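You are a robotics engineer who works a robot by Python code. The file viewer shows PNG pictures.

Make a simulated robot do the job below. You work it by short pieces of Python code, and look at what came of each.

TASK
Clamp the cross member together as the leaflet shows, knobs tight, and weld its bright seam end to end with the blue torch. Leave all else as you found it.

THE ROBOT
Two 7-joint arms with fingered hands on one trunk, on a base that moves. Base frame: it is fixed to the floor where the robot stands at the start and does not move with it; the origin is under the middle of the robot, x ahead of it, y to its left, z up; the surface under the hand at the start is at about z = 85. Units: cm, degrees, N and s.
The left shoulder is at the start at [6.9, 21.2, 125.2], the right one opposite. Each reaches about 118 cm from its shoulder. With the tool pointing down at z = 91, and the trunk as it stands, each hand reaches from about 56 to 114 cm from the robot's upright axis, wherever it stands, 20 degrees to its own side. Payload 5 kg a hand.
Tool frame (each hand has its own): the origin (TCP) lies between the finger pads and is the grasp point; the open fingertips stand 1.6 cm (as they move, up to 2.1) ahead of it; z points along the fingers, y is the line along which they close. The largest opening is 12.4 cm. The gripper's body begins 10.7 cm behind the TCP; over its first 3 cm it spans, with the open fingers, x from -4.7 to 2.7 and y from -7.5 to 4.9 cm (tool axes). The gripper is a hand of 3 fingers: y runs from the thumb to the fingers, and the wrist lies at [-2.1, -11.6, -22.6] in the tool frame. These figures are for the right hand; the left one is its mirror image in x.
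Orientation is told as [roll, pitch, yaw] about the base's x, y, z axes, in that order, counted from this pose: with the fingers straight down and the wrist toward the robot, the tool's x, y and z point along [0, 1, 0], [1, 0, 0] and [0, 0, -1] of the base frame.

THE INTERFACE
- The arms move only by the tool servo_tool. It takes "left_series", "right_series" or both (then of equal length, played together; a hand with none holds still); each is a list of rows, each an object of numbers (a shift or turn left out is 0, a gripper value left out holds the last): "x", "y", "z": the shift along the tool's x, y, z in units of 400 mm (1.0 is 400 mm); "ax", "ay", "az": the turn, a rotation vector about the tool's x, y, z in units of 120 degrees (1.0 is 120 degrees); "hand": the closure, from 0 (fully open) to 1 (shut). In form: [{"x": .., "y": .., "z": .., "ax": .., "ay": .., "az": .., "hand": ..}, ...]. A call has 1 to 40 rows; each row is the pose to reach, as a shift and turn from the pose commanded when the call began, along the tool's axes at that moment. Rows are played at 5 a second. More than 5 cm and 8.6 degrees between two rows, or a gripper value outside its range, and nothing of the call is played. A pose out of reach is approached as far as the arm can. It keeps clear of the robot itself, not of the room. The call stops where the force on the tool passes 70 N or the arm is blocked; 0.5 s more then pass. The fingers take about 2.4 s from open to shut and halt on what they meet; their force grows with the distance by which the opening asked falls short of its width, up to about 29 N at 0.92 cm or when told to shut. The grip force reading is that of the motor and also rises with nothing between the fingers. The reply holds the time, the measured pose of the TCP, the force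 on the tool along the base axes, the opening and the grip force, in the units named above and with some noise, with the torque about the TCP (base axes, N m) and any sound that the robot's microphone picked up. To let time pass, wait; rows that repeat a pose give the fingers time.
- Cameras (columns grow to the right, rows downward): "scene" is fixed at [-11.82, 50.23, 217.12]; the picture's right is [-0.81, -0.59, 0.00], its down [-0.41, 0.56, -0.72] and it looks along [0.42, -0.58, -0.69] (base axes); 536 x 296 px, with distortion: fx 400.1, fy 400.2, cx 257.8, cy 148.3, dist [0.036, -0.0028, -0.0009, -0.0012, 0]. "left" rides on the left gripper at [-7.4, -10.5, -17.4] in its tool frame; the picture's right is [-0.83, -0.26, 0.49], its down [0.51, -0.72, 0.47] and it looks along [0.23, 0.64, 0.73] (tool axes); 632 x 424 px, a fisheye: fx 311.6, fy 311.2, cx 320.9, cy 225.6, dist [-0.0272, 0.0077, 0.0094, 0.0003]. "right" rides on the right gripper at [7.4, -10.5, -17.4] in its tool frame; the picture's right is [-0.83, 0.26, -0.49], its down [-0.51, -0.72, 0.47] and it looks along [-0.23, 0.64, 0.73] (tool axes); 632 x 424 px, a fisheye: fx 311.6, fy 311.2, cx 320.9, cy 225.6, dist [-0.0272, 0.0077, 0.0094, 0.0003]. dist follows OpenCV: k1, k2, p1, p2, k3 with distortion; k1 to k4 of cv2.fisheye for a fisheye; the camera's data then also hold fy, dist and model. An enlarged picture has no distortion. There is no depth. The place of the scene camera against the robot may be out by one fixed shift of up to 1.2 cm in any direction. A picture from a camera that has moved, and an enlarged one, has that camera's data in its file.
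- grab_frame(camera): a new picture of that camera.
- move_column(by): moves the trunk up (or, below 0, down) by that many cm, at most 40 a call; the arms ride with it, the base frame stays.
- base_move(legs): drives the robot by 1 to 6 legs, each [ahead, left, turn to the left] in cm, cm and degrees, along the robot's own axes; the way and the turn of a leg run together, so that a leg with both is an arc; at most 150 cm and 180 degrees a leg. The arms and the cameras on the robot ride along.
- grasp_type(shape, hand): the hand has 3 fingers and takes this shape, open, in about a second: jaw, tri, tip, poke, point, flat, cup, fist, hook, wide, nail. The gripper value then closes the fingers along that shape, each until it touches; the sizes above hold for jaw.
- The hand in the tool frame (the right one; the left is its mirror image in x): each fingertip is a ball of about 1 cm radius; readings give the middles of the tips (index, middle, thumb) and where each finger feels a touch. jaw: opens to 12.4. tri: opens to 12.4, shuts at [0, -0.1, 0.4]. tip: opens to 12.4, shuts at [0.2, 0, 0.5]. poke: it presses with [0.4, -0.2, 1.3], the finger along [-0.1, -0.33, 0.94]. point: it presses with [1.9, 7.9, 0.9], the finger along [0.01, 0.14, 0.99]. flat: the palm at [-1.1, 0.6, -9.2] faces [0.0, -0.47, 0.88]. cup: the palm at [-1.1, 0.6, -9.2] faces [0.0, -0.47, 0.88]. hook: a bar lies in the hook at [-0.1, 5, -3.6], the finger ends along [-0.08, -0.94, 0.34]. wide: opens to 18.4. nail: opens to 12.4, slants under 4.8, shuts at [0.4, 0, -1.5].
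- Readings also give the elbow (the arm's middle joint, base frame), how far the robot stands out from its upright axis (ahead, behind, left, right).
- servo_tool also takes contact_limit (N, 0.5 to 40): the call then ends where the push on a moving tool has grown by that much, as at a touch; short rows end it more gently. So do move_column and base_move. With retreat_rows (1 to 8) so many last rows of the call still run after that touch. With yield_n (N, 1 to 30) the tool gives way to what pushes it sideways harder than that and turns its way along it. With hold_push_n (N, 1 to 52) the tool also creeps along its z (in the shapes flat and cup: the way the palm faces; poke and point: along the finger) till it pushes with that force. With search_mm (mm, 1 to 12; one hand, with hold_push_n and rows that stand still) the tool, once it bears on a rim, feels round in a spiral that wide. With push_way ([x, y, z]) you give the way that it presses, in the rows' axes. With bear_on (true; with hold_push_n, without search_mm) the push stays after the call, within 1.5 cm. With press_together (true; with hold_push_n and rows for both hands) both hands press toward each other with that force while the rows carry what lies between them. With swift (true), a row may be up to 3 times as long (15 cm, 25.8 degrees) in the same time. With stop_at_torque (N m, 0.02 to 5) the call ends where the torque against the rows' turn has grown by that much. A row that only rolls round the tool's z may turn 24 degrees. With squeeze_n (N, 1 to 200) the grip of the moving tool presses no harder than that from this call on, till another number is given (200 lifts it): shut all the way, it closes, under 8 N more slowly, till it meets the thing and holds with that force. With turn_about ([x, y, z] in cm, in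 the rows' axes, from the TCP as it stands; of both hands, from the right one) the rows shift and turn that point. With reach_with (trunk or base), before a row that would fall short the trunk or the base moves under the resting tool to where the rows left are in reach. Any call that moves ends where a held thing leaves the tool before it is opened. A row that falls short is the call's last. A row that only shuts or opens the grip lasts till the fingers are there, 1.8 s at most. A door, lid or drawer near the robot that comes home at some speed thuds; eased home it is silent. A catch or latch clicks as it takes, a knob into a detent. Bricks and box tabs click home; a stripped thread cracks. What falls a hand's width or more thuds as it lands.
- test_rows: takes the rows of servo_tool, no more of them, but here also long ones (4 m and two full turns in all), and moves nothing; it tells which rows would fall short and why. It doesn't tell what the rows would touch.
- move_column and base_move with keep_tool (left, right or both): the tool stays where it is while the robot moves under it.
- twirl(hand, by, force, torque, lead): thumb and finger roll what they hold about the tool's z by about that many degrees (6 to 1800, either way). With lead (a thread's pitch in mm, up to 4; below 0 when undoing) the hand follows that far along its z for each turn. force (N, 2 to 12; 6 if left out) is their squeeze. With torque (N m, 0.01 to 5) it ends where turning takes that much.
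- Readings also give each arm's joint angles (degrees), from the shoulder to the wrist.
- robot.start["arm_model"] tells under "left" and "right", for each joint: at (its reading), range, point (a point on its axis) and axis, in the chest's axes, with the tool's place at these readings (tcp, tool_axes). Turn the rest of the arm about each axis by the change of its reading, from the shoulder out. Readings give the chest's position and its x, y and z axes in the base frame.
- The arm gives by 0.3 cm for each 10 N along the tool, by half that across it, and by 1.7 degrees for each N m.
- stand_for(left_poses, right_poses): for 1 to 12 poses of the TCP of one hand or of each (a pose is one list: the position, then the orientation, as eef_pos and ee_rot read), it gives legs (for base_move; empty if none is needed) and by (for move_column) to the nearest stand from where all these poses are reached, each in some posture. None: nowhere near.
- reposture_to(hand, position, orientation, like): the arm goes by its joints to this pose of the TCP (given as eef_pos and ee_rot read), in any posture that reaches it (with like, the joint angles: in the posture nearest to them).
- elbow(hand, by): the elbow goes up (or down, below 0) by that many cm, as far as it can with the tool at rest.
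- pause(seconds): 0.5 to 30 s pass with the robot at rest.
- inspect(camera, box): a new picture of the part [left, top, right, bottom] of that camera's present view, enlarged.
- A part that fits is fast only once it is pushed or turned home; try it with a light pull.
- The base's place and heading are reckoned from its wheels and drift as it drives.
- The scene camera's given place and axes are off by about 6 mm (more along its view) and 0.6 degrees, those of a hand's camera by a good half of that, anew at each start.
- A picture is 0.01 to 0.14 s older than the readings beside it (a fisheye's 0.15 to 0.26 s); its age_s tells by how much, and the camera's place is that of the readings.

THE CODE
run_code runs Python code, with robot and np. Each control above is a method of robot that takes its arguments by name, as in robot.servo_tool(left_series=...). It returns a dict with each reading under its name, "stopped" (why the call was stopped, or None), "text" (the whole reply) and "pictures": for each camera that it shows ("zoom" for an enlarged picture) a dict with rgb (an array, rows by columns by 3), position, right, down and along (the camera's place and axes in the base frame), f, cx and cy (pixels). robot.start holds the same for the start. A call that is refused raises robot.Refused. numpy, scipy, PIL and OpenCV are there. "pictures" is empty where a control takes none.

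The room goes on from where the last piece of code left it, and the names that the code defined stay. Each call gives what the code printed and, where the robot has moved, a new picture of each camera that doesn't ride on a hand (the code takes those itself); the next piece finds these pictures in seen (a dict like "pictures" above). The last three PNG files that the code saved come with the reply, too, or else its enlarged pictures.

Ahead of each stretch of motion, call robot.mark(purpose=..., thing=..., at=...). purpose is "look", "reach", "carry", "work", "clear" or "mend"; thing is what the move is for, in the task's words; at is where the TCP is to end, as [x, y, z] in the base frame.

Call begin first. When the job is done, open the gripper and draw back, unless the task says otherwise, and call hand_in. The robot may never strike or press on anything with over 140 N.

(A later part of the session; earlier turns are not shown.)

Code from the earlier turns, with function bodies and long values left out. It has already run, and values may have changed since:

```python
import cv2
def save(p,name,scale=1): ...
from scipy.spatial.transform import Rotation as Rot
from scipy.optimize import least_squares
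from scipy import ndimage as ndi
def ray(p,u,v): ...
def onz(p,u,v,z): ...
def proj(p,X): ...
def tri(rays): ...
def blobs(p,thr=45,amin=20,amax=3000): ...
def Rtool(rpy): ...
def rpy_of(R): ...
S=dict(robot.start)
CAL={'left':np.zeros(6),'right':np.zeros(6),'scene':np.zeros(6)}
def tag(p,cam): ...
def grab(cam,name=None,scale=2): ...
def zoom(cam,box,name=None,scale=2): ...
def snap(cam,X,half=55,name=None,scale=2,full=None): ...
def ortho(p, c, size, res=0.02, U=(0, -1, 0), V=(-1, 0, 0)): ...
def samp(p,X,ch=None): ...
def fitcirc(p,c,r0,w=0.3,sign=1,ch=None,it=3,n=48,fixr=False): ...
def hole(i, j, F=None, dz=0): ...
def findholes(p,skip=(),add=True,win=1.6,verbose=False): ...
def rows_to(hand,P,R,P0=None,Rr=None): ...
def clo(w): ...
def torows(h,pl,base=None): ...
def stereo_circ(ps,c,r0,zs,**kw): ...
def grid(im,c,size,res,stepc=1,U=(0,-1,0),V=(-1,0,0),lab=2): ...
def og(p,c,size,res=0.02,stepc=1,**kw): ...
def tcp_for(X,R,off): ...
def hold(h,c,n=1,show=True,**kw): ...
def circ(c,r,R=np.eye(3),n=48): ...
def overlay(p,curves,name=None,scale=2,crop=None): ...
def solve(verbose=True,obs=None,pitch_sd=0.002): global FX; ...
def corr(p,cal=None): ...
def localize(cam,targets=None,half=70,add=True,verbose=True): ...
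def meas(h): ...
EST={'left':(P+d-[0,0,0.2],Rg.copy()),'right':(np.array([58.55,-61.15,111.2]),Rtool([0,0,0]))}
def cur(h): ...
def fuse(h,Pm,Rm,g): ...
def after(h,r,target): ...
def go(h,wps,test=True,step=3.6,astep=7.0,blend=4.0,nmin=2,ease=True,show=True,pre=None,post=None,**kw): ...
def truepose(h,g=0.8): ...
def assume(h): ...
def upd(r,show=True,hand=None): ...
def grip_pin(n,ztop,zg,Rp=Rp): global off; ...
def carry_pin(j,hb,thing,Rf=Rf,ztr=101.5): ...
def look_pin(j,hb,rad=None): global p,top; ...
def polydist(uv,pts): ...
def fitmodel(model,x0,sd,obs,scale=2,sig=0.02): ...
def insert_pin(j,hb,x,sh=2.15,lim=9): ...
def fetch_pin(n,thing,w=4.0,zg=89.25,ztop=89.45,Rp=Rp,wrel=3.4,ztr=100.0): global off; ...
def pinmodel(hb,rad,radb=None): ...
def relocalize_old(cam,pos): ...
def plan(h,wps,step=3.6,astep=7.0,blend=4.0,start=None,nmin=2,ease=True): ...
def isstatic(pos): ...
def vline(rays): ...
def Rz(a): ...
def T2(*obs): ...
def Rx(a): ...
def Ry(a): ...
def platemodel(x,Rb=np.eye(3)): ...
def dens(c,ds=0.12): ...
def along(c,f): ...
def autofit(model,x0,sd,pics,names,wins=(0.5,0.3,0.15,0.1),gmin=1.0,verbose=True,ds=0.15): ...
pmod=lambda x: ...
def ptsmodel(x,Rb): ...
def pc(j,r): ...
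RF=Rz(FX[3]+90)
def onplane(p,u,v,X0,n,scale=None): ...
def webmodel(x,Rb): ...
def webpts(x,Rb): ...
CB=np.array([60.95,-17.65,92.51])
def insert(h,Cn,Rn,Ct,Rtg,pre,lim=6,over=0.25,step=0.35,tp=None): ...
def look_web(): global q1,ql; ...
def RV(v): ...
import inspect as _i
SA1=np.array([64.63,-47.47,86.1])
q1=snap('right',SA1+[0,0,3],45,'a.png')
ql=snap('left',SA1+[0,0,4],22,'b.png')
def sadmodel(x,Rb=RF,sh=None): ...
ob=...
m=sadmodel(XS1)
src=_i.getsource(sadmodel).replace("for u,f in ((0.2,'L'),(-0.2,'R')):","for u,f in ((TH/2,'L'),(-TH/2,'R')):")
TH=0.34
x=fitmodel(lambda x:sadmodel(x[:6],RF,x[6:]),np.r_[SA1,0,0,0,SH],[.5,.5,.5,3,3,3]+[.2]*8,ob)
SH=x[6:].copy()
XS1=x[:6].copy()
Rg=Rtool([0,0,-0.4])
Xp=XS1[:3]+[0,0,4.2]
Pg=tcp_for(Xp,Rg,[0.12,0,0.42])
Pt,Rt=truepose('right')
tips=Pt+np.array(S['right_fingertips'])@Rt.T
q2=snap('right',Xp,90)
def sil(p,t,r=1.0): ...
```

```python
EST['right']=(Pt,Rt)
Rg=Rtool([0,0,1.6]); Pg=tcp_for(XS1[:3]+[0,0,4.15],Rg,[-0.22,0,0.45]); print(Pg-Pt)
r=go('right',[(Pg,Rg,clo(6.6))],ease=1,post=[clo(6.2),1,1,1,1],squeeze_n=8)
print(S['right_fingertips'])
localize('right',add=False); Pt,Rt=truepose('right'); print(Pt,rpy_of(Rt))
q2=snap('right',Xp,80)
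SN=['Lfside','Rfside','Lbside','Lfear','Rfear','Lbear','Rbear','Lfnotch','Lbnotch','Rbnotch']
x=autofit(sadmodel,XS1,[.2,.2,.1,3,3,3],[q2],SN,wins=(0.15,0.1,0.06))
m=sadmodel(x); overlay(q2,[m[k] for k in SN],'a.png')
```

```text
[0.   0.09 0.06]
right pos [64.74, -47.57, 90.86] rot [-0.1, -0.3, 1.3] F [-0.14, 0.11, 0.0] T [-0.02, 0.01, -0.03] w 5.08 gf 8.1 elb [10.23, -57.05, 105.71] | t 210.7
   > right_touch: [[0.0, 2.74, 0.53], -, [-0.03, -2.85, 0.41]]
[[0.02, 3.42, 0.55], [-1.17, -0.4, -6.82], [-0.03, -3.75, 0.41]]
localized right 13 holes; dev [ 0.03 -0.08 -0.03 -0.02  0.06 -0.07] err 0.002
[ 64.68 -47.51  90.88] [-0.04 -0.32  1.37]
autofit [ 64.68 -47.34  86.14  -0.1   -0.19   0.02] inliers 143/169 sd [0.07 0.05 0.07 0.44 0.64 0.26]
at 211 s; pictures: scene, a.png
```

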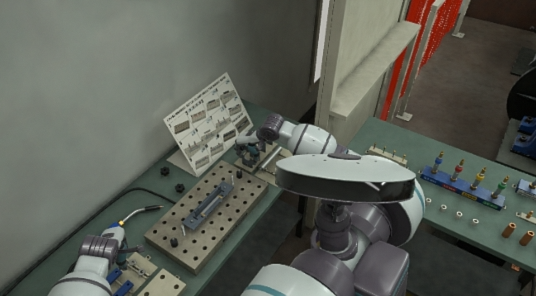

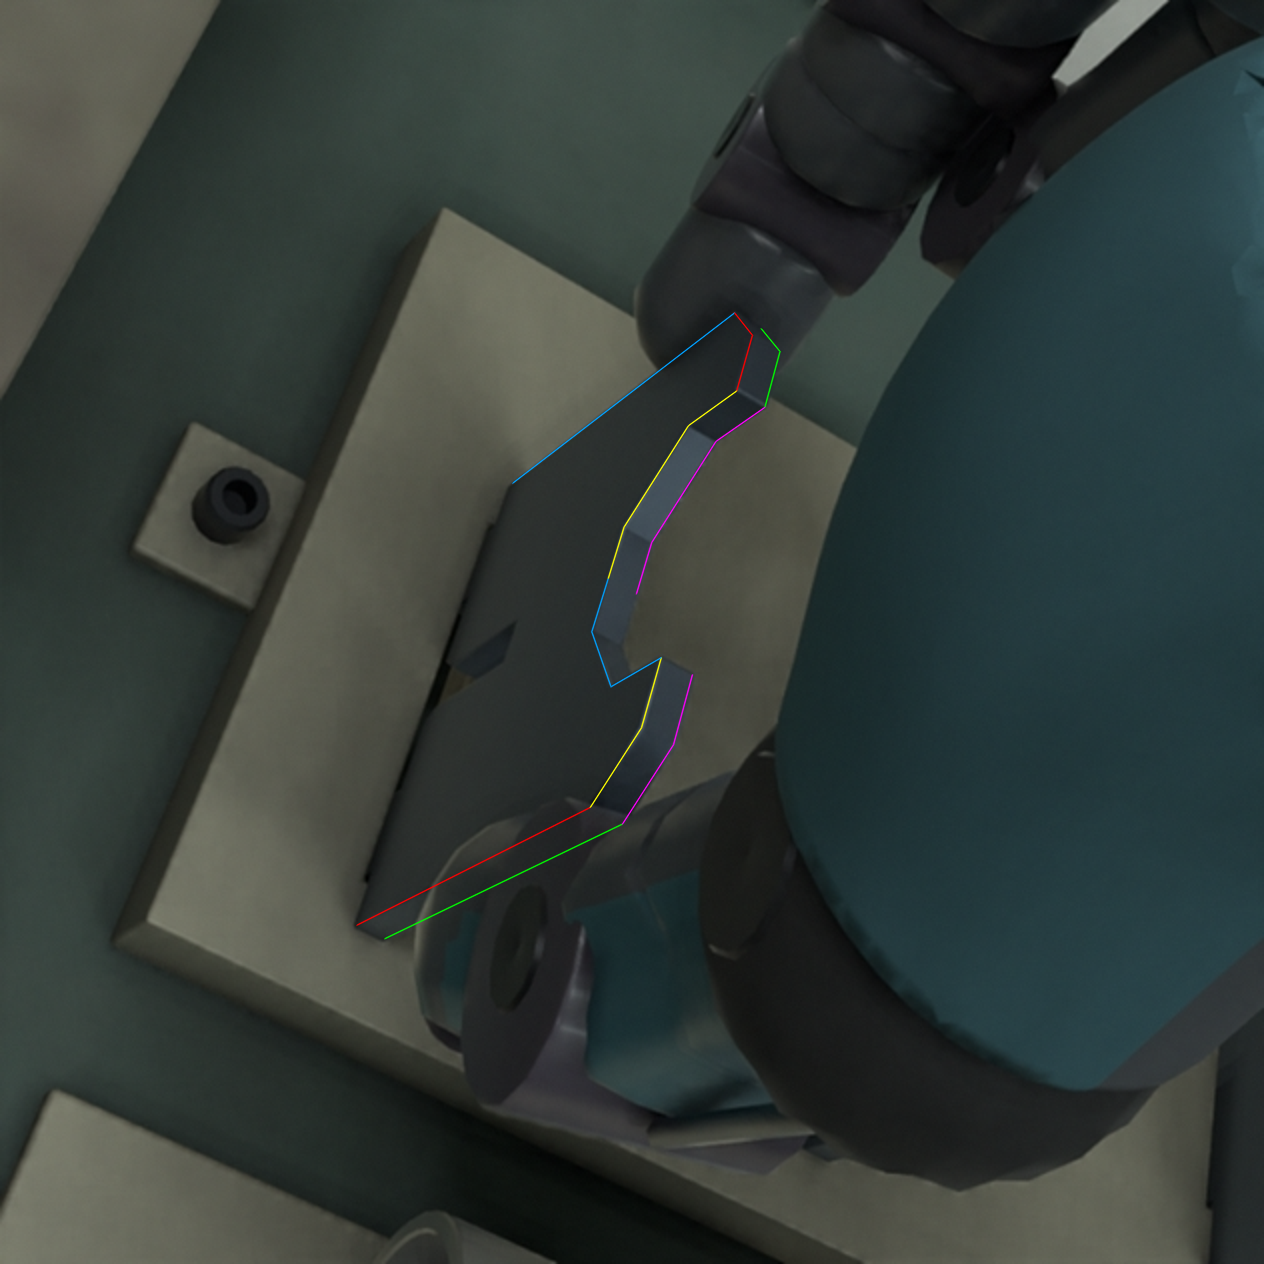

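```python
def xR(x,Rb=RF): return np.array(x[:3]),Rot.from_rotvec(np.radians(x[3:6])).as_matrix()@Rb
def Rx6(C,R,Rb=RF): return np.r_[C,np.degrees(Rot.from_matrix(R@Rb.T).as_rotvec())]
def inhand(x,tp): C,R=xR(x); return tp[1].T@(C-tp[0]),tp[1].T@R
def tcp_of(C,R,ih): Rt=R@ih[1].T; return C-Rt@ih[0],Rt
def obj_of(tp,ih): return Rx6(tp[0]+tp[1]@ih[0],tp[1]@ih[1])
IH=inhand(x,(Pt,Rt)); EST['right']=(Pt,Rt)
CS={s:CB+RF@[s*6.2,0,0] for s in (1,-1)}
Ph,Rh=tcp_of(CS[-1]+[0,0,3.85],RF,IH); print(Ph,rpy_of(Rh))
robot.mark(purpose='carry',thing='first saddle',at=list(map(float,Ph-[0,0,3.85])))
r=go('right',[(Pt+[0,0,1.5],Rt)],step=0.6,ease=False)
print(S['right_fingertips'])
if r['stopped'] is None and S['right_gripper_width']>4.8:
    r=go('right',[([Pt[0],Pt[1],99],Rt),([62.5,-37,103.3],Rh),(Ph+[0,0,2.2],Rh),(Ph,Rh)],step=2.6,blend=2.5)
    localize('right',add=False); localize('left',add=False); tp=truepose('right'); x0=obj_of(tp,IH); print(tp[0],x0)
    q1=snap('right',x0[:3]+[0,0,0.5],80); ql=snap('left',x0[:3]+[0,0,0.8],40)
    m=sadmodel(x0); overlay(q1,[m[k] for k in SN],'a.png'); overlay(ql,[m[k] for k in SN+['Lffoot','Lbfoot']],'b.png')
```

```text
[ 61.12 -24.03 101.11] [ 0.06 -0.13  1.35]
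right pos [64.74, -47.42, 92.34] rot [-0.2, -0.4, 1.3] F [-0.2, -0.3, -0.8] T [-0.02, -0.01, -0.01] w 5.09 gf 8.1 elb [10.26, -57.6, 106.25] | t 211.7
   > right_touch: [[0.02, 2.65, 0.55], -, [0.06, -2.91, 0.43]]
[[0.02, 3.42, 0.55], [-1.33, -0.28, -7.1], [-0.03, -3.75, 0.41]]
right pos [61.21, -23.98, 100.97] rot [0.1, 0.0, 1.2] F [0.4, -0.1, -1.0] T [-0.02, 0.01, 0.01] w 5.08 gf 8.1 elb [18.79, -50.95, 102.85] | t 215.2
   > right_touch: [[-0.06, 2.74, 0.54], -, [0.01, -2.91, 0.42]]
localized right 22 holes; dev [-0.04 -0.04 -0.22 -0.15  0.06 -0.09] err 0.002
localized left 39 holes; dev [ 0.05  0.02  0.01 -0.04  0.06  0.02] err 0.003
[ 61.23 -23.99 101.21] [ 61.21 -23.8   96.46   0.1   -0.01  -0.06]
at 215 s; pictures: scene, a.png, b.png
```

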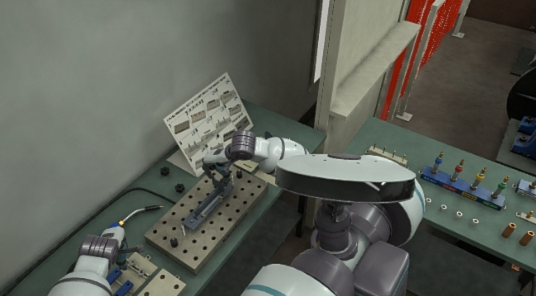

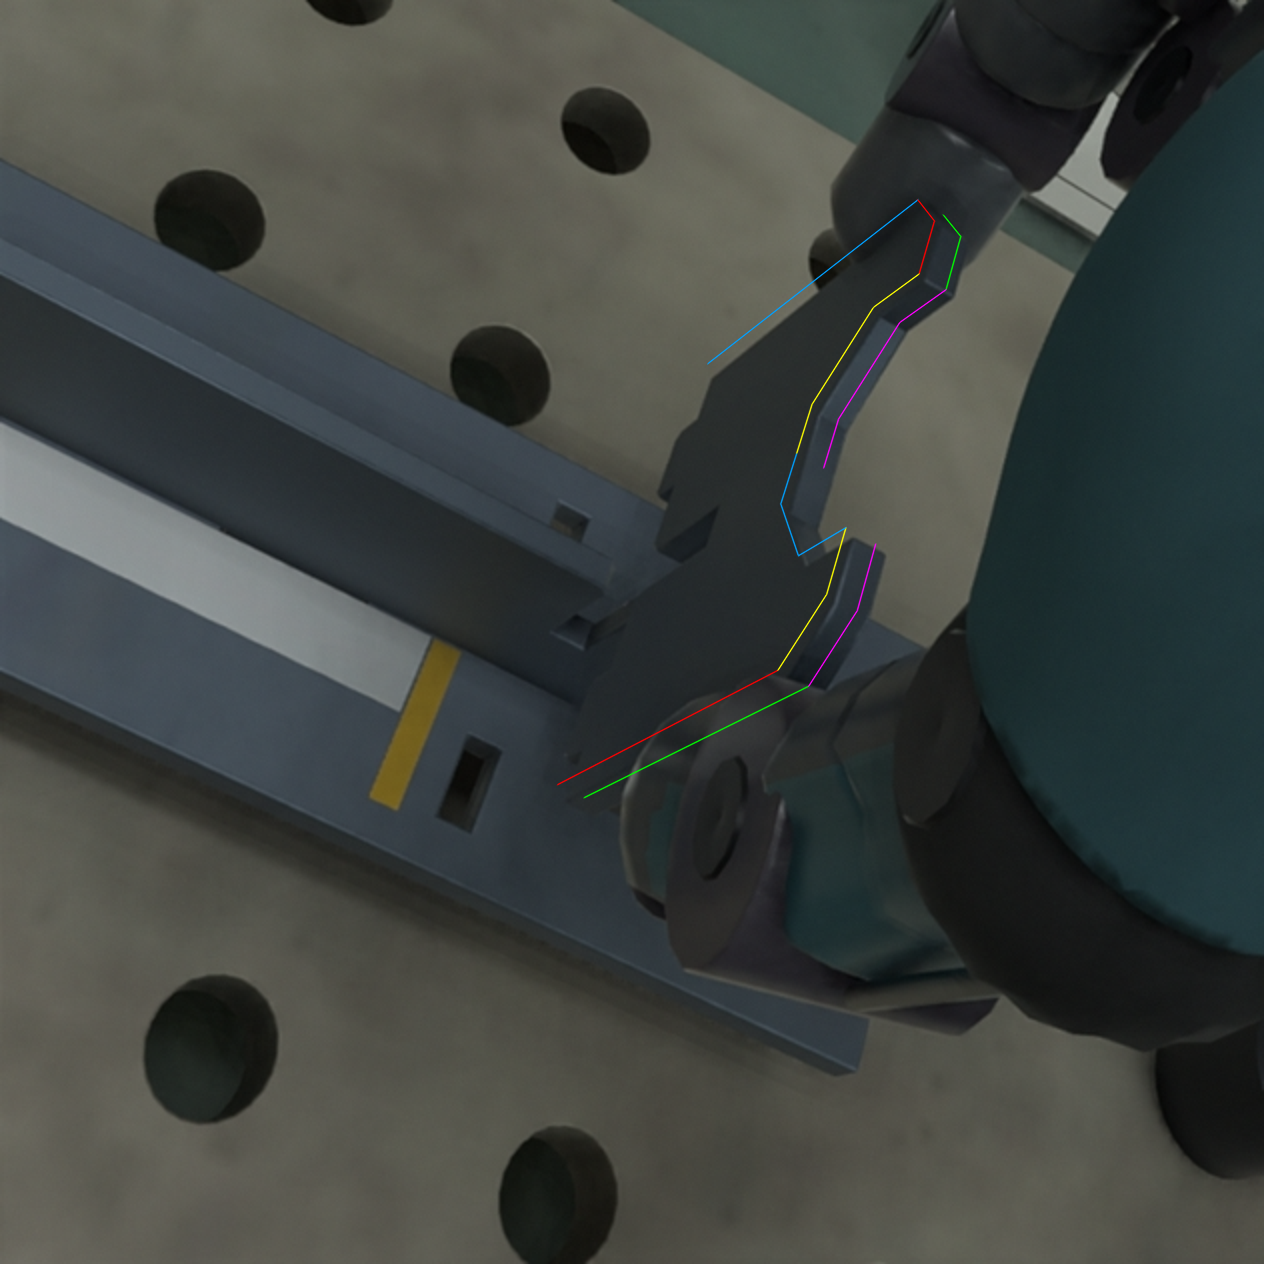

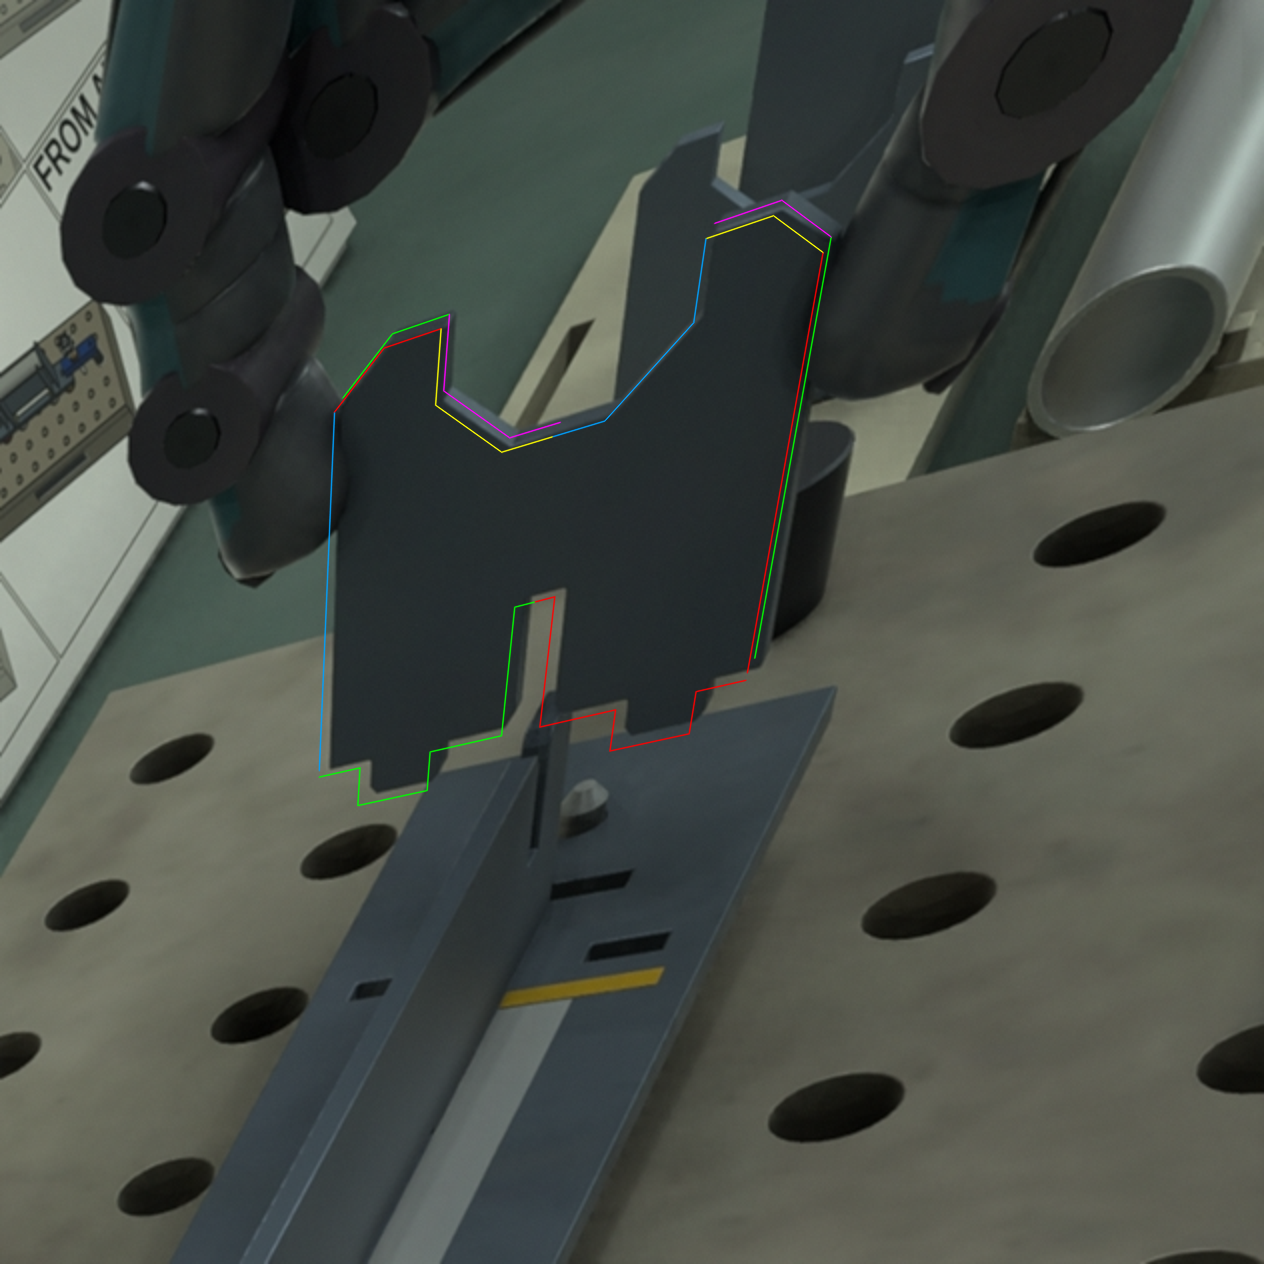

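```python
def autofit2(model,x0,sd,pn,wins=(0.25,0.15,0.08,0.06),gmin=0.8,verbose=True,ds=0.1):
    "autofit with own edge names per picture"
    x0=np.array(x0,float); x=x0.copy(); sd=np.array(sd,float); pn=[(corr(p),ns) for p,ns in pn]
    ims=[cv2.GaussianBlur(p['rgb'].astype(np.float32),(0,0),0.8) for p,_ in pn]
    m=model(x); F={n:dens(m[n],ds)[1] for _,ns in pn for n in ns}
    for w in wins:
        m=model(x); data=[]
        for (p,names),im in zip(pn,ims):
            for n in names:
                f=F[n]; X=along(m[n],f); a=proj(p,X); b=proj(p,along(m[n],f+1e-4)); t=b-a; t/=np.linalg.norm(t,axis=1)[:,None]+1e-12; N=np.stack([-t[:,1],t[:,0]],1)
                k=np.linalg.norm(X.mean(0)-p['position'])/p['f']; wp=max(w/k,2.5); s=np.arange(-wp,wp+.01,0.5)
                uv=a[:,None]+s[None,:,None]*N[:,None]
                I=np.stack([ndi.map_coordinates(im[...,c],[uv[...,1],uv[...,0]],order=1,cval=np.nan) for c in range(3)],-1)
                g=np.linalg.norm(np.gradient(I,axis=1),axis=2)*2; ok=~np.isnan(g).any(1); g=np.nan_to_num(g)
                j=(g*np.exp(-0.5*(s/wp)**2)).argmax(1); i=np.arange(len(j)); ok&=(g[i,j]>gmin)&(j>0)&(j<len(s)-1)
                if ok.sum()>2: data.append((p,n,f[ok],uv[i,j][ok],N[ok],k))
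        def res(y):
            m=model(y); r=np.concatenate([((proj(p,along(m[n],f))-q)*N).sum(1)*k for p,n,f,q,N,k in data]); res.r=r
            c=max(w/5,0.02); return np.r_[np.sign(r)*np.sqrt(np.log1p((r/c)**2))*c/0.05,(y-x0)/sd]
        s_=least_squares(res,x,x_scale=sd); x=s_.x; res(x)
    if verbose: print('autofit',x,'inliers %d/%d'%((np.abs(res.r)<0.03).sum(),len(res.r)),'sd',np.sqrt(np.diag(np.linalg.inv(s_.jac.T@s_.jac))))
    return x
SH[7]=1.82
def sadmodel(x,Rb=RF,sh=None):
    W_,H,c_,a,d1,b,d2,sl=SH if sh is None else sh
    R=Rot.from_rotvec(np.radians(x[3:6])).as_matrix()@Rb; c=np.array(x[:3]); Wd=lambda pts:c+np.array(pts,float)@R.T
    m={}
    for u,f in ((TH/2,'L'),(-TH/2,'R')):
        for s,n in ((1,'f'),(-1,'b')):
            pts=[(W_,0),(W_,H-c_),(W_-c_,H),(a,H),(a,H-d1),(b,H-d2)]
            for k,(v,w) in enumerate(pts): m[f+n+str(k)]=Wd([(u,s*v,w)])
            m[f+n+'side']=Wd([(u,s*W_,0.1),(u,s*W_,3.2)]); m[f+n+'ear']=Wd([(u,s*v,w) for v,w in pts[1:4]]); m[f+n+'notch']=Wd([(u,s*v,w) for v,w in pts[3:]]+[(u,0,H-d2)])
            m[f+n+'foot']=Wd([(u,s*v,w) for v,w in [(W_,0),(2.18,0),(2.18,-0.55),(1.22,-0.55),(1.22,0),(0.35,0)]])
            m[f+n+'bot']=Wd([(u,s*1.2,0),(u,s*0.4,0)]); m[f+n+'slot']=Wd([(u,s*0.24,0.2),(u,s*0.24,sl),(u,0,sl)])
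    return m
SNR=['Lbside','Lfear','Rfear','Lbear','Rbear','Lfnotch','Lbnotch','Rbnotch','Lbfoot','Lffoot','Lbslot']
SNL=['Lbside','Rfside','Lbfoot','Lffoot','Lfslot','Rbslot','Lbear','Lfear','Rfear','Lbnotch','Rbnotch','Lfnotch']
x=autofit2(sadmodel,x0+[-0.15,-0.05,0.05,0,0,0],[.3,.3,.2,4,4,4],[(q1,SNR),(ql,SNL)])
m=sadmodel(x)
xw=autofit2(lambda x:webmodel(x,RF),np.r_[CB,0,0,0],[.1,.1,.1,.5,3,.5],[(q1,['topm','topbm','notchm','botm']),(ql,['topm','topbm','notchm','botm'])],wins=(0.12,0.08,0.06))
mw=webmodel(xw,RF); mp=platemodel(np.r_[CB,0,0,0],RF)
overlay(q1,[m[k] for k in SNR]+[mw[k] for k in ['topm','topbm','notchm','endm']]+[mp['sadFm'],mp['sadBm']],'a.png'); overlay(ql,[m[k] for k in SNL]+[mw[k] for k in ['topm','topbm','notchm','endm']]+[mp['sadFm'],mp['sadBm']],'b.png')
print('rel (u,v,w)',(x[:3]-CS[-1])@RF, x[3:]@RF,'web',(xw[:3]-CB)@RF,xw[3:]@RF)
```

```text
autofit [ 61.11 -23.96  96.47  -0.59   0.43   0.23] inliers 431/538 sd [0.01 0.01 0.01 0.09 0.08 0.13]
autofit [ 60.94 -17.63  92.52   0.03   0.84  -0.28] inliers 306/339 sd [0.02 0.02 0.04 0.37 0.13 0.17]
rel (u,v,w) [-0.11 -0.    3.96] [0.45 0.58 0.23] web [0.02 0.01 0.01] [ 0.84 -0.05 -0.28]
at 215 s; pictures: a.png, b.png
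```

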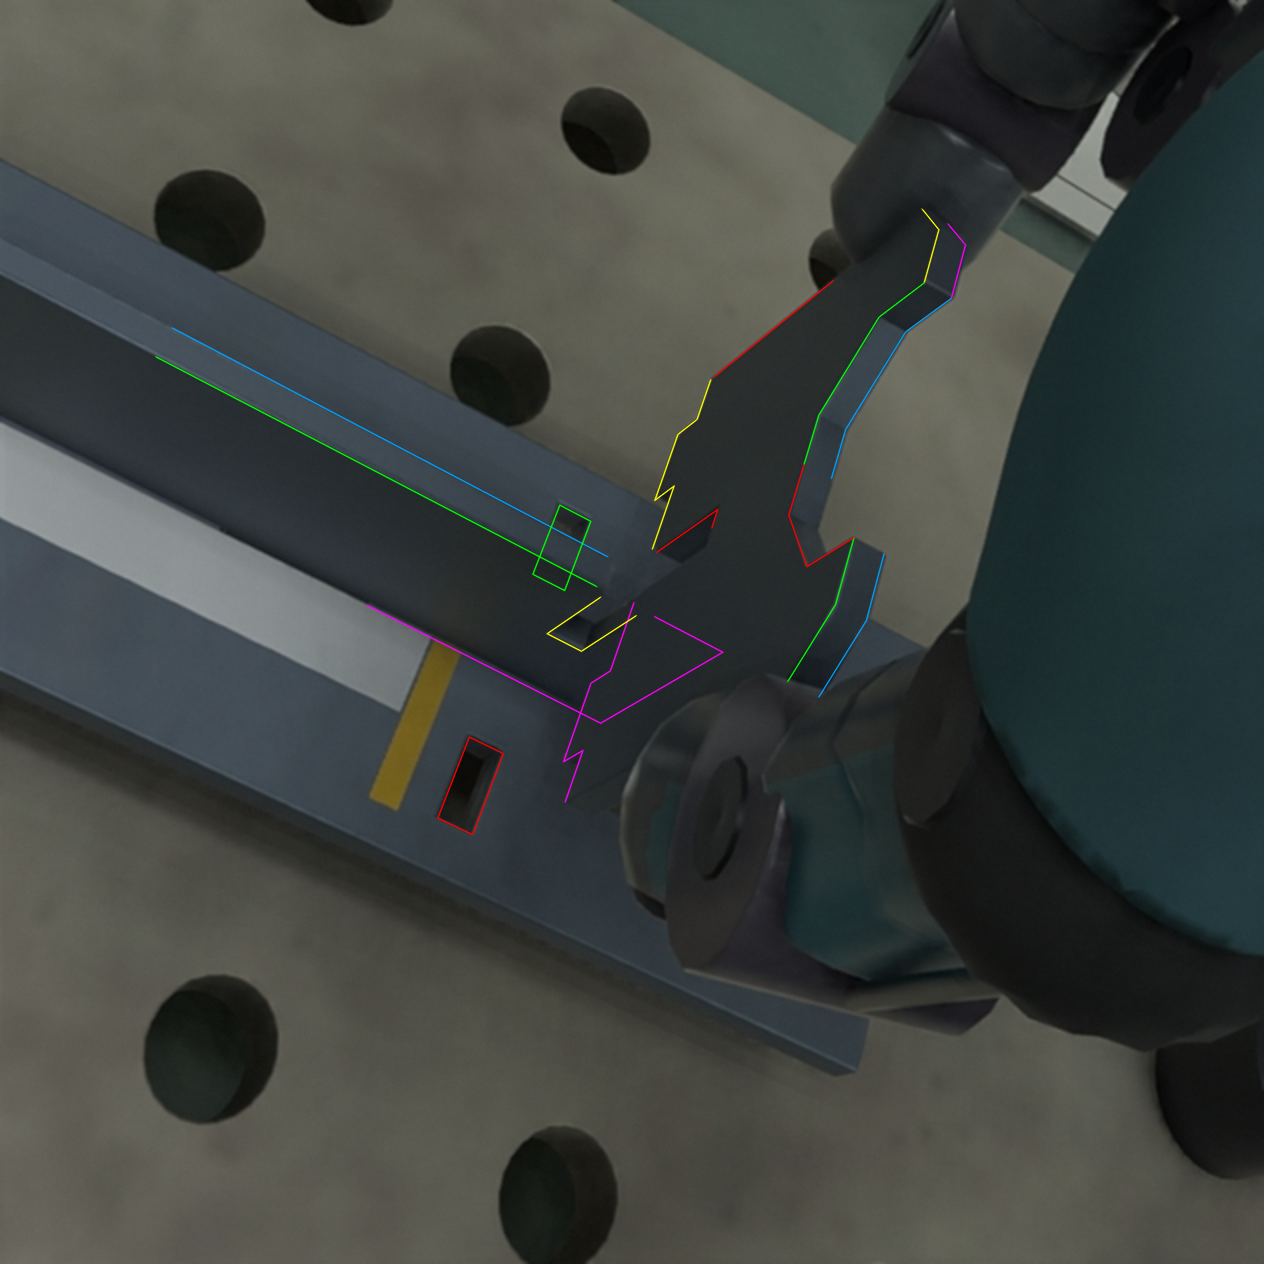

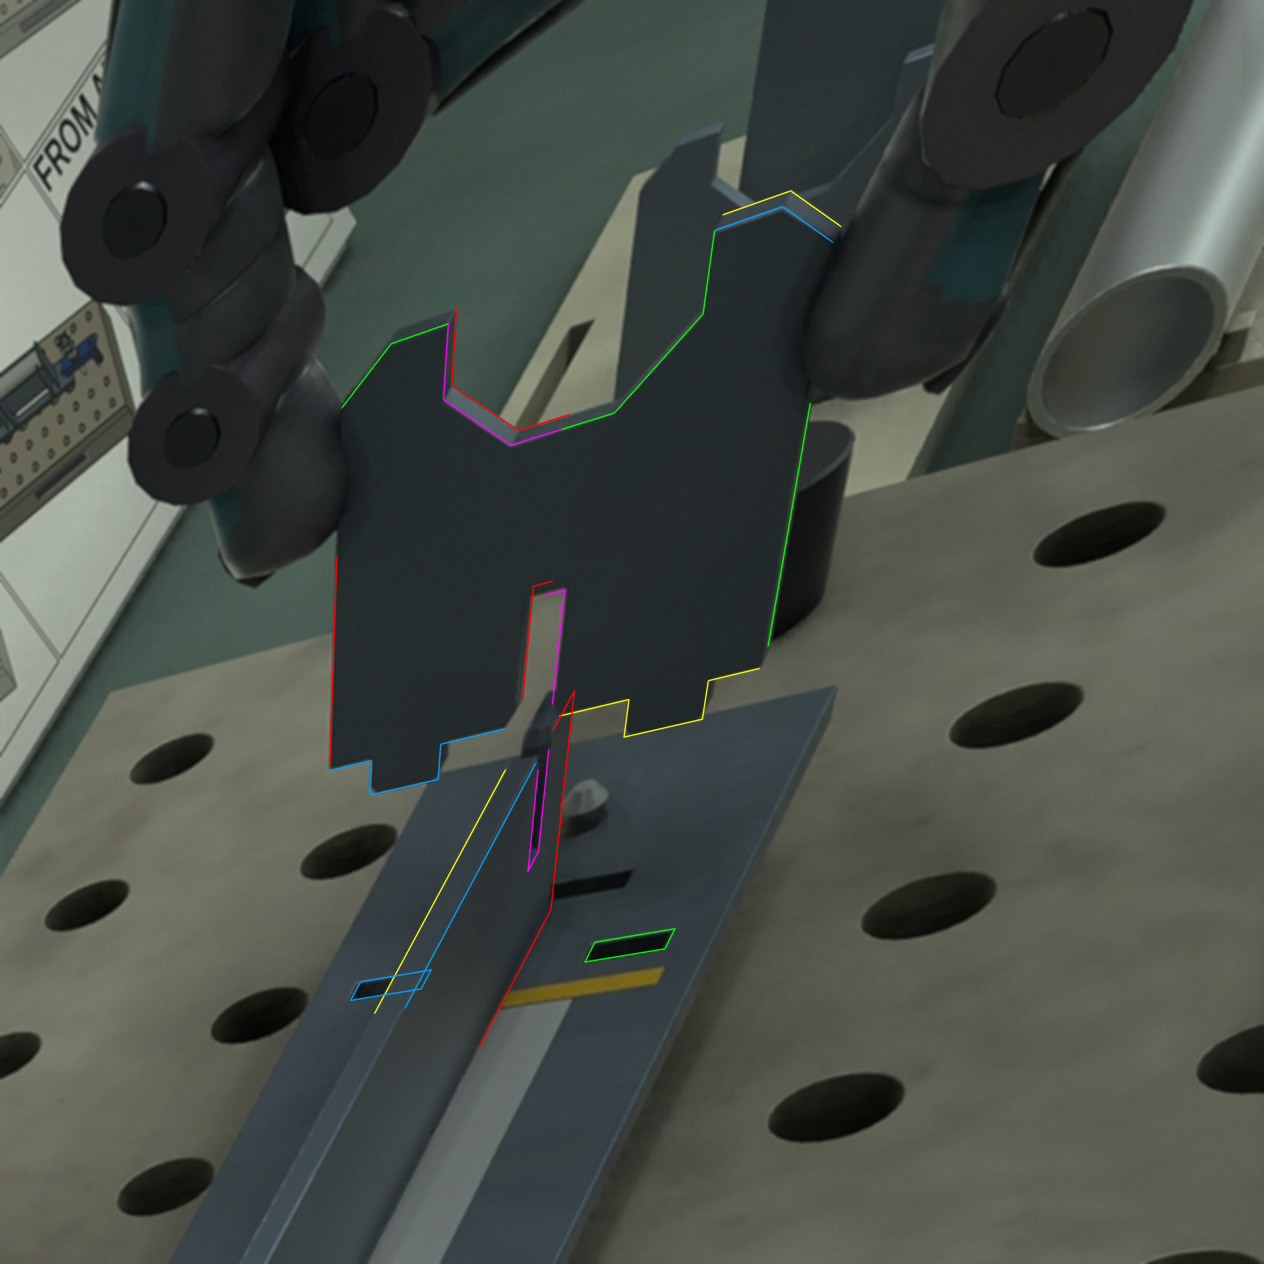

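```python
Cn,Rn=xR(x)
r,Pf,Rf=insert('right',Cn,Rn,CS[-1],Rn,pre=2.6,lim=5,over=0.3,step=0.4,tp=tp)
def look_sad(x0,R=SNR,L=SNL):
    global q1,ql,tp
    localize('right',add=False); localize('left',add=False); tp=truepose('right')
    if x0 is None: x0=obj_of(tp,IH)
    q1=snap('right',x0[:3]+[0,0,2],80); ql=snap('left',x0[:3]+[0,0,2.2],40)
    x=autofit2(sadmodel,x0,[.3,.3,.3,4,4,4],[(q1,R),(ql,L)]); m=sadmodel(x)
    overlay(q1,[m[k] for k in R],'a.png'); overlay(ql,[m[k] for k in L],'b.png'); return x
IH=inhand(x,tp)
x=look_sad(None); print('rel (u,v,w)',(x[:3]-CS[-1])@RF, x[3:]@RF)
```

```text
shift [-0.    0.11 -3.96] turn [0. 0. 0.]
right pos [61.0, -23.94, 97.6] rot [0.2, -0.1, 1.2] F [0.6, -0.6, -0.6] T [0.0, -0.02, 0.02] w 5.02 gf 8.0 elb [17.33, -50.6, 101.74] | t 218.0
   > right_touch: [[0.03, 2.79, 0.49], -, [0.1, -2.93, 0.4]]
   > stopped in row 11 (right hand): the force on the tool changed by as much as was asked; the commanded pose now lies on the row's line, as far along as the tool got
short by [-0.22 -0.07  0.35]
localized right 19 holes; dev [-0.04 -0.09  0.06 -0.04  0.02  0.02] err 0.003
localized left 36 holes; dev [ 0.1   0.03  0.06 -0.03  0.04  0.01] err 0.003
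autofit [ 60.76 -23.9   92.88  -0.47   1.13   3.06] inliers 183/357 sd [0.01 0.01 0.01 0.15 0.15 0.19]
rel (u,v,w) [-0.04  0.34  0.37] [1.15 0.44 3.06]
at 218 s; pictures: scene, a.png, b.png
```

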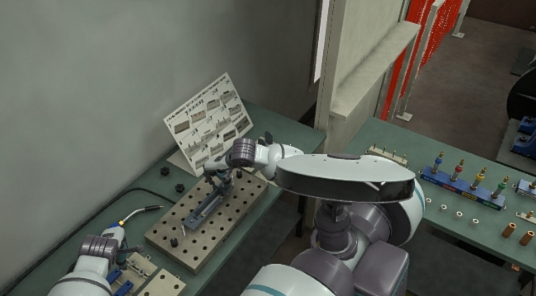

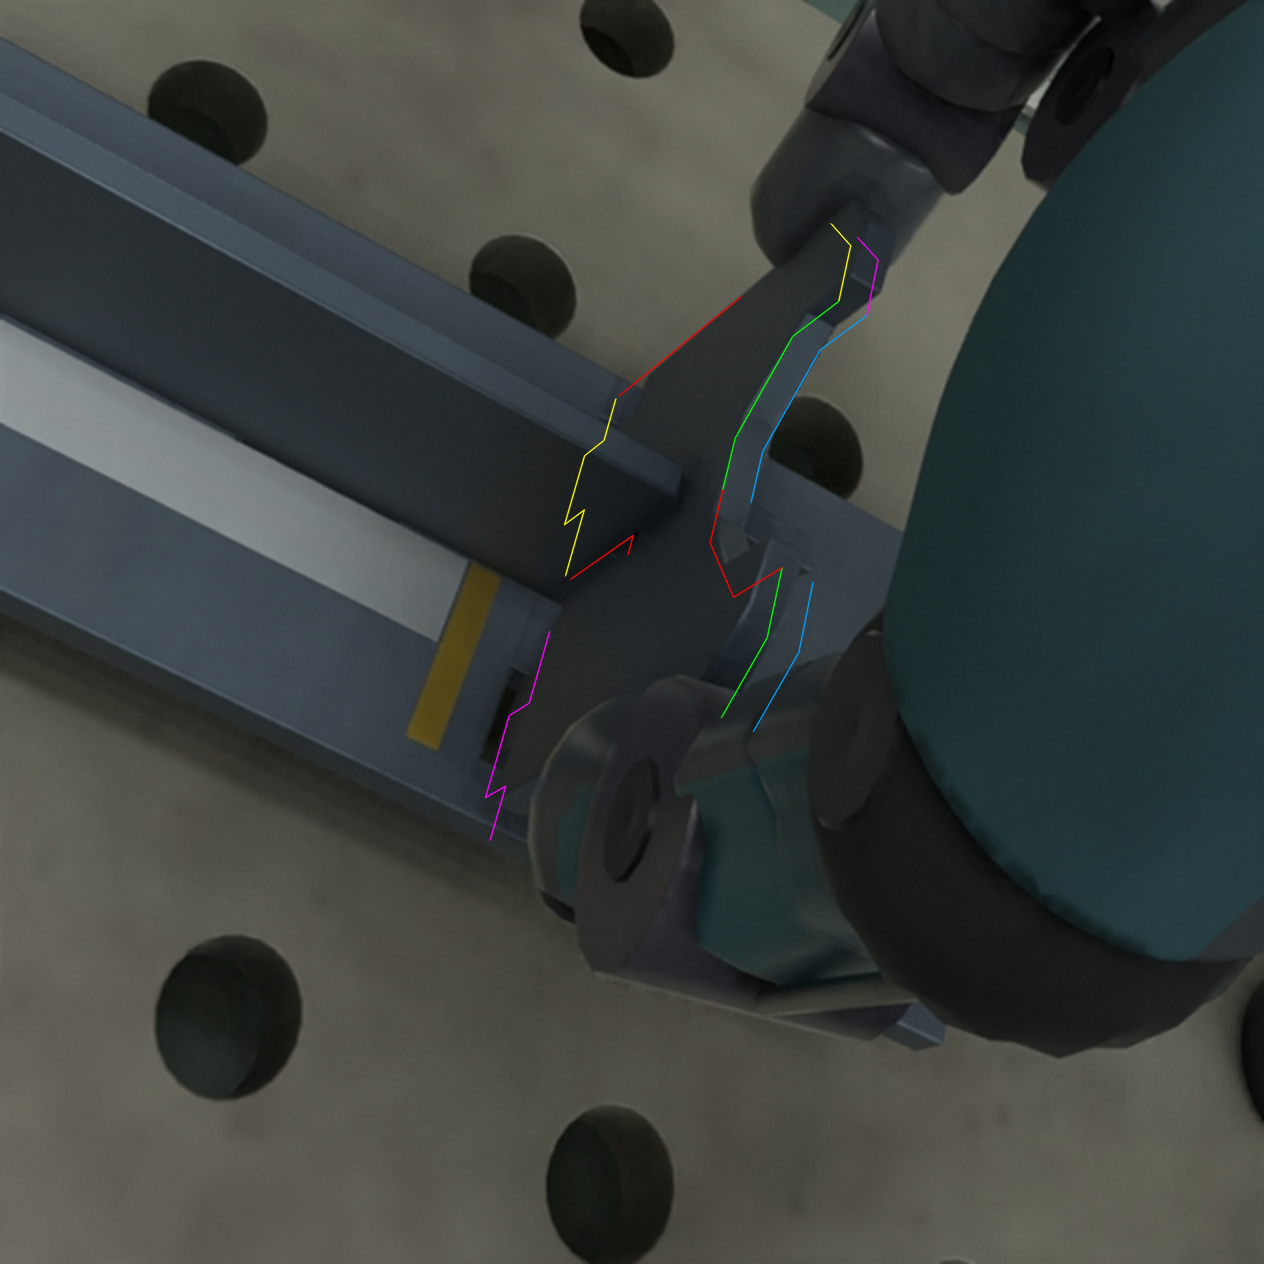

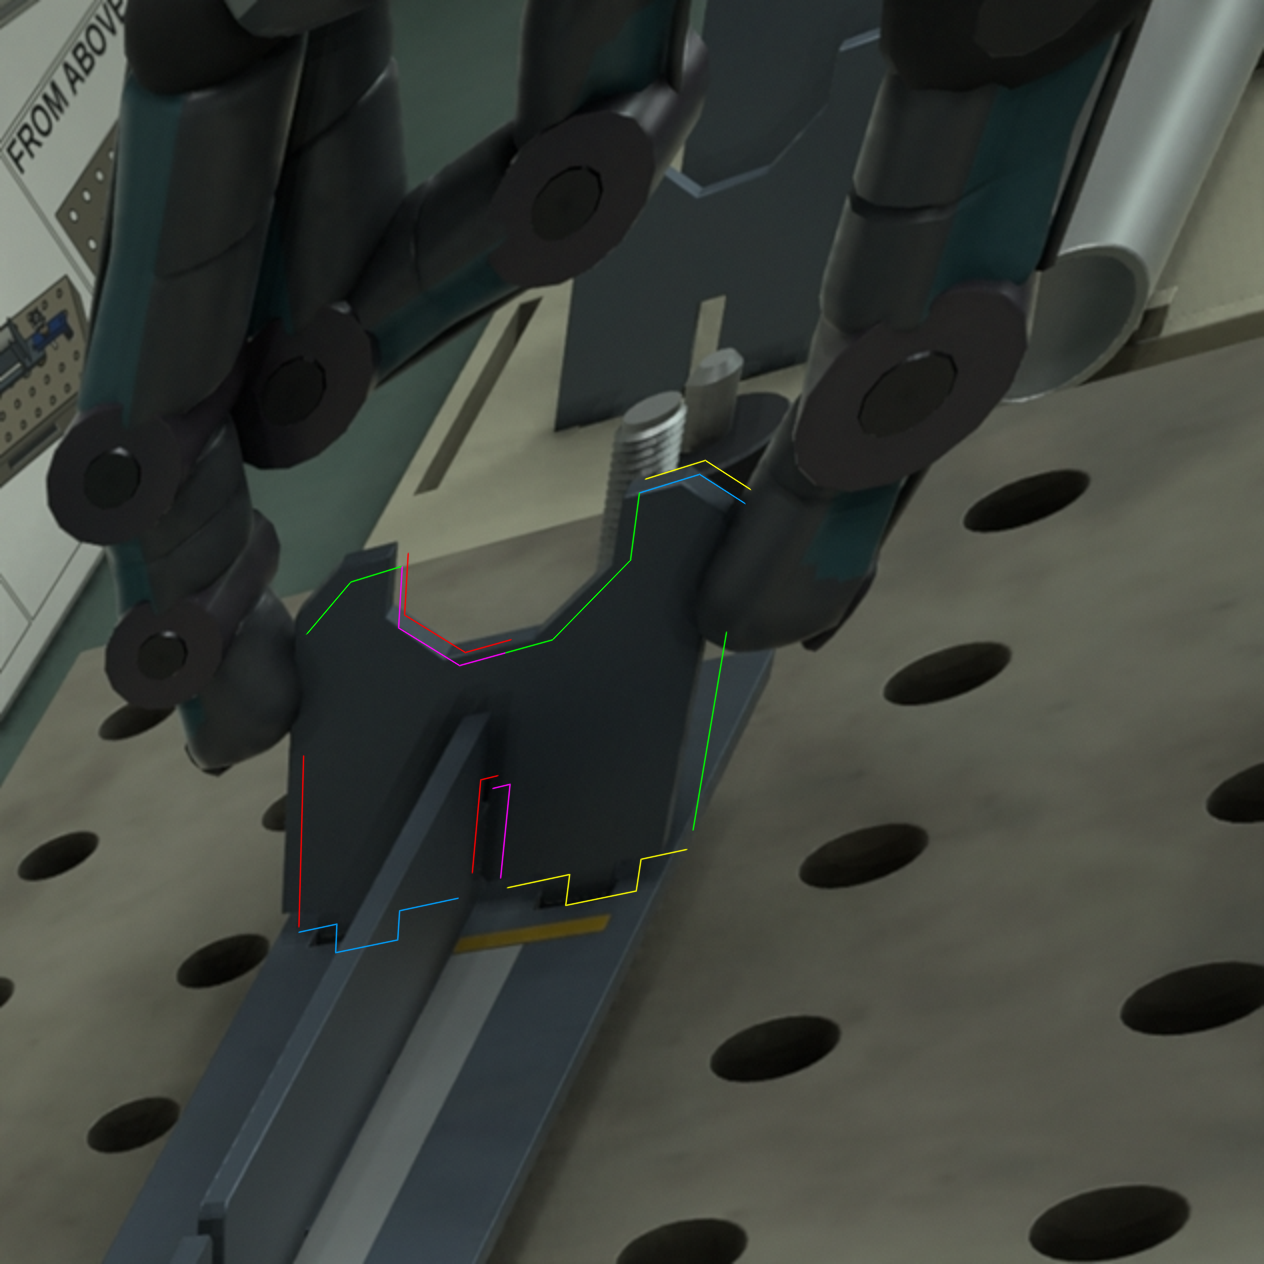

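```python
ob=[(q1,n,[p]) for n,p in dict(Lf3=(771,538),Lf4=(727,563),Lb3=(851,276),Rb3=(880,292),Lb4=(807,313),Rb4=(833,327),Lf0=(505,810)).items()]
ob+=[(ql,n,[p]) for n,p in dict(Lb0=(283,912),Rb3=(397,543),Lb5=(446,657),Lf2=(683,482),Rf3=(634,482)).items()]
x=fitmodel(sadmodel,np.r_[CS[-1]+[0,0,0.4],0,0,0],[.3,.3,.3,4,4,4],ob)
R2=['Lbside','Lfear','Rfear','Lbear','Rbear','Lfnotch','Lbnotch','Rbnotch']; L2n=['Lbside','Rfside','Rbear','Lfear','Rfear','Lbnotch','Rbnotch','Lfnotch']
x=autofit2(sadmodel,x,[.3,.3,.3,4,4,4],[(q1,R2),(ql,L2n)],wins=(0.08,0.06)); m=sadmodel(x); print('rel (u,v,w)',(x[:3]-CS[-1])@RF, x[3:]@RF)
def bright(p,g=2.2):
    q=dict(p); q['rgb']=np.clip(p['rgb'].astype(float)*g,0,255).astype(np.uint8); return q
za=snap('right',CS[-1]+RF@[0,1.5,0.3],24); zb=snap('left',CS[-1]+[0,0,0.3],17)
overlay(bright(za),[m['Lffoot'],mp['sadFm']],'a.png'); overlay(bright(zb),[m['Lffoot'],m['Lbfoot'],mp['sadFm'],mp['sadBm']],'b.png')
```

```text
fit [ 61.1  -24.04  93.06  -3.34  -0.93   0.11] +- [0.01 0.01 0.01 0.15 0.1  0.17] res [0.02, 0.06, 0.04, 0.04, 0.02, 0.01, 0.02, 0.02, 0.03, 0.03, 0.01, 0.07]
autofit [ 61.14 -23.92  93.05  -2.21  -1.21  -0.77] inliers 284/356 sd [0.01 0.02 0.01 0.25 0.12 0.2 ]
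rel (u,v,w) [-0.08 -0.03  0.54] [-1.15  2.24 -0.77]
at 218 s; pictures: a.png, b.png
```

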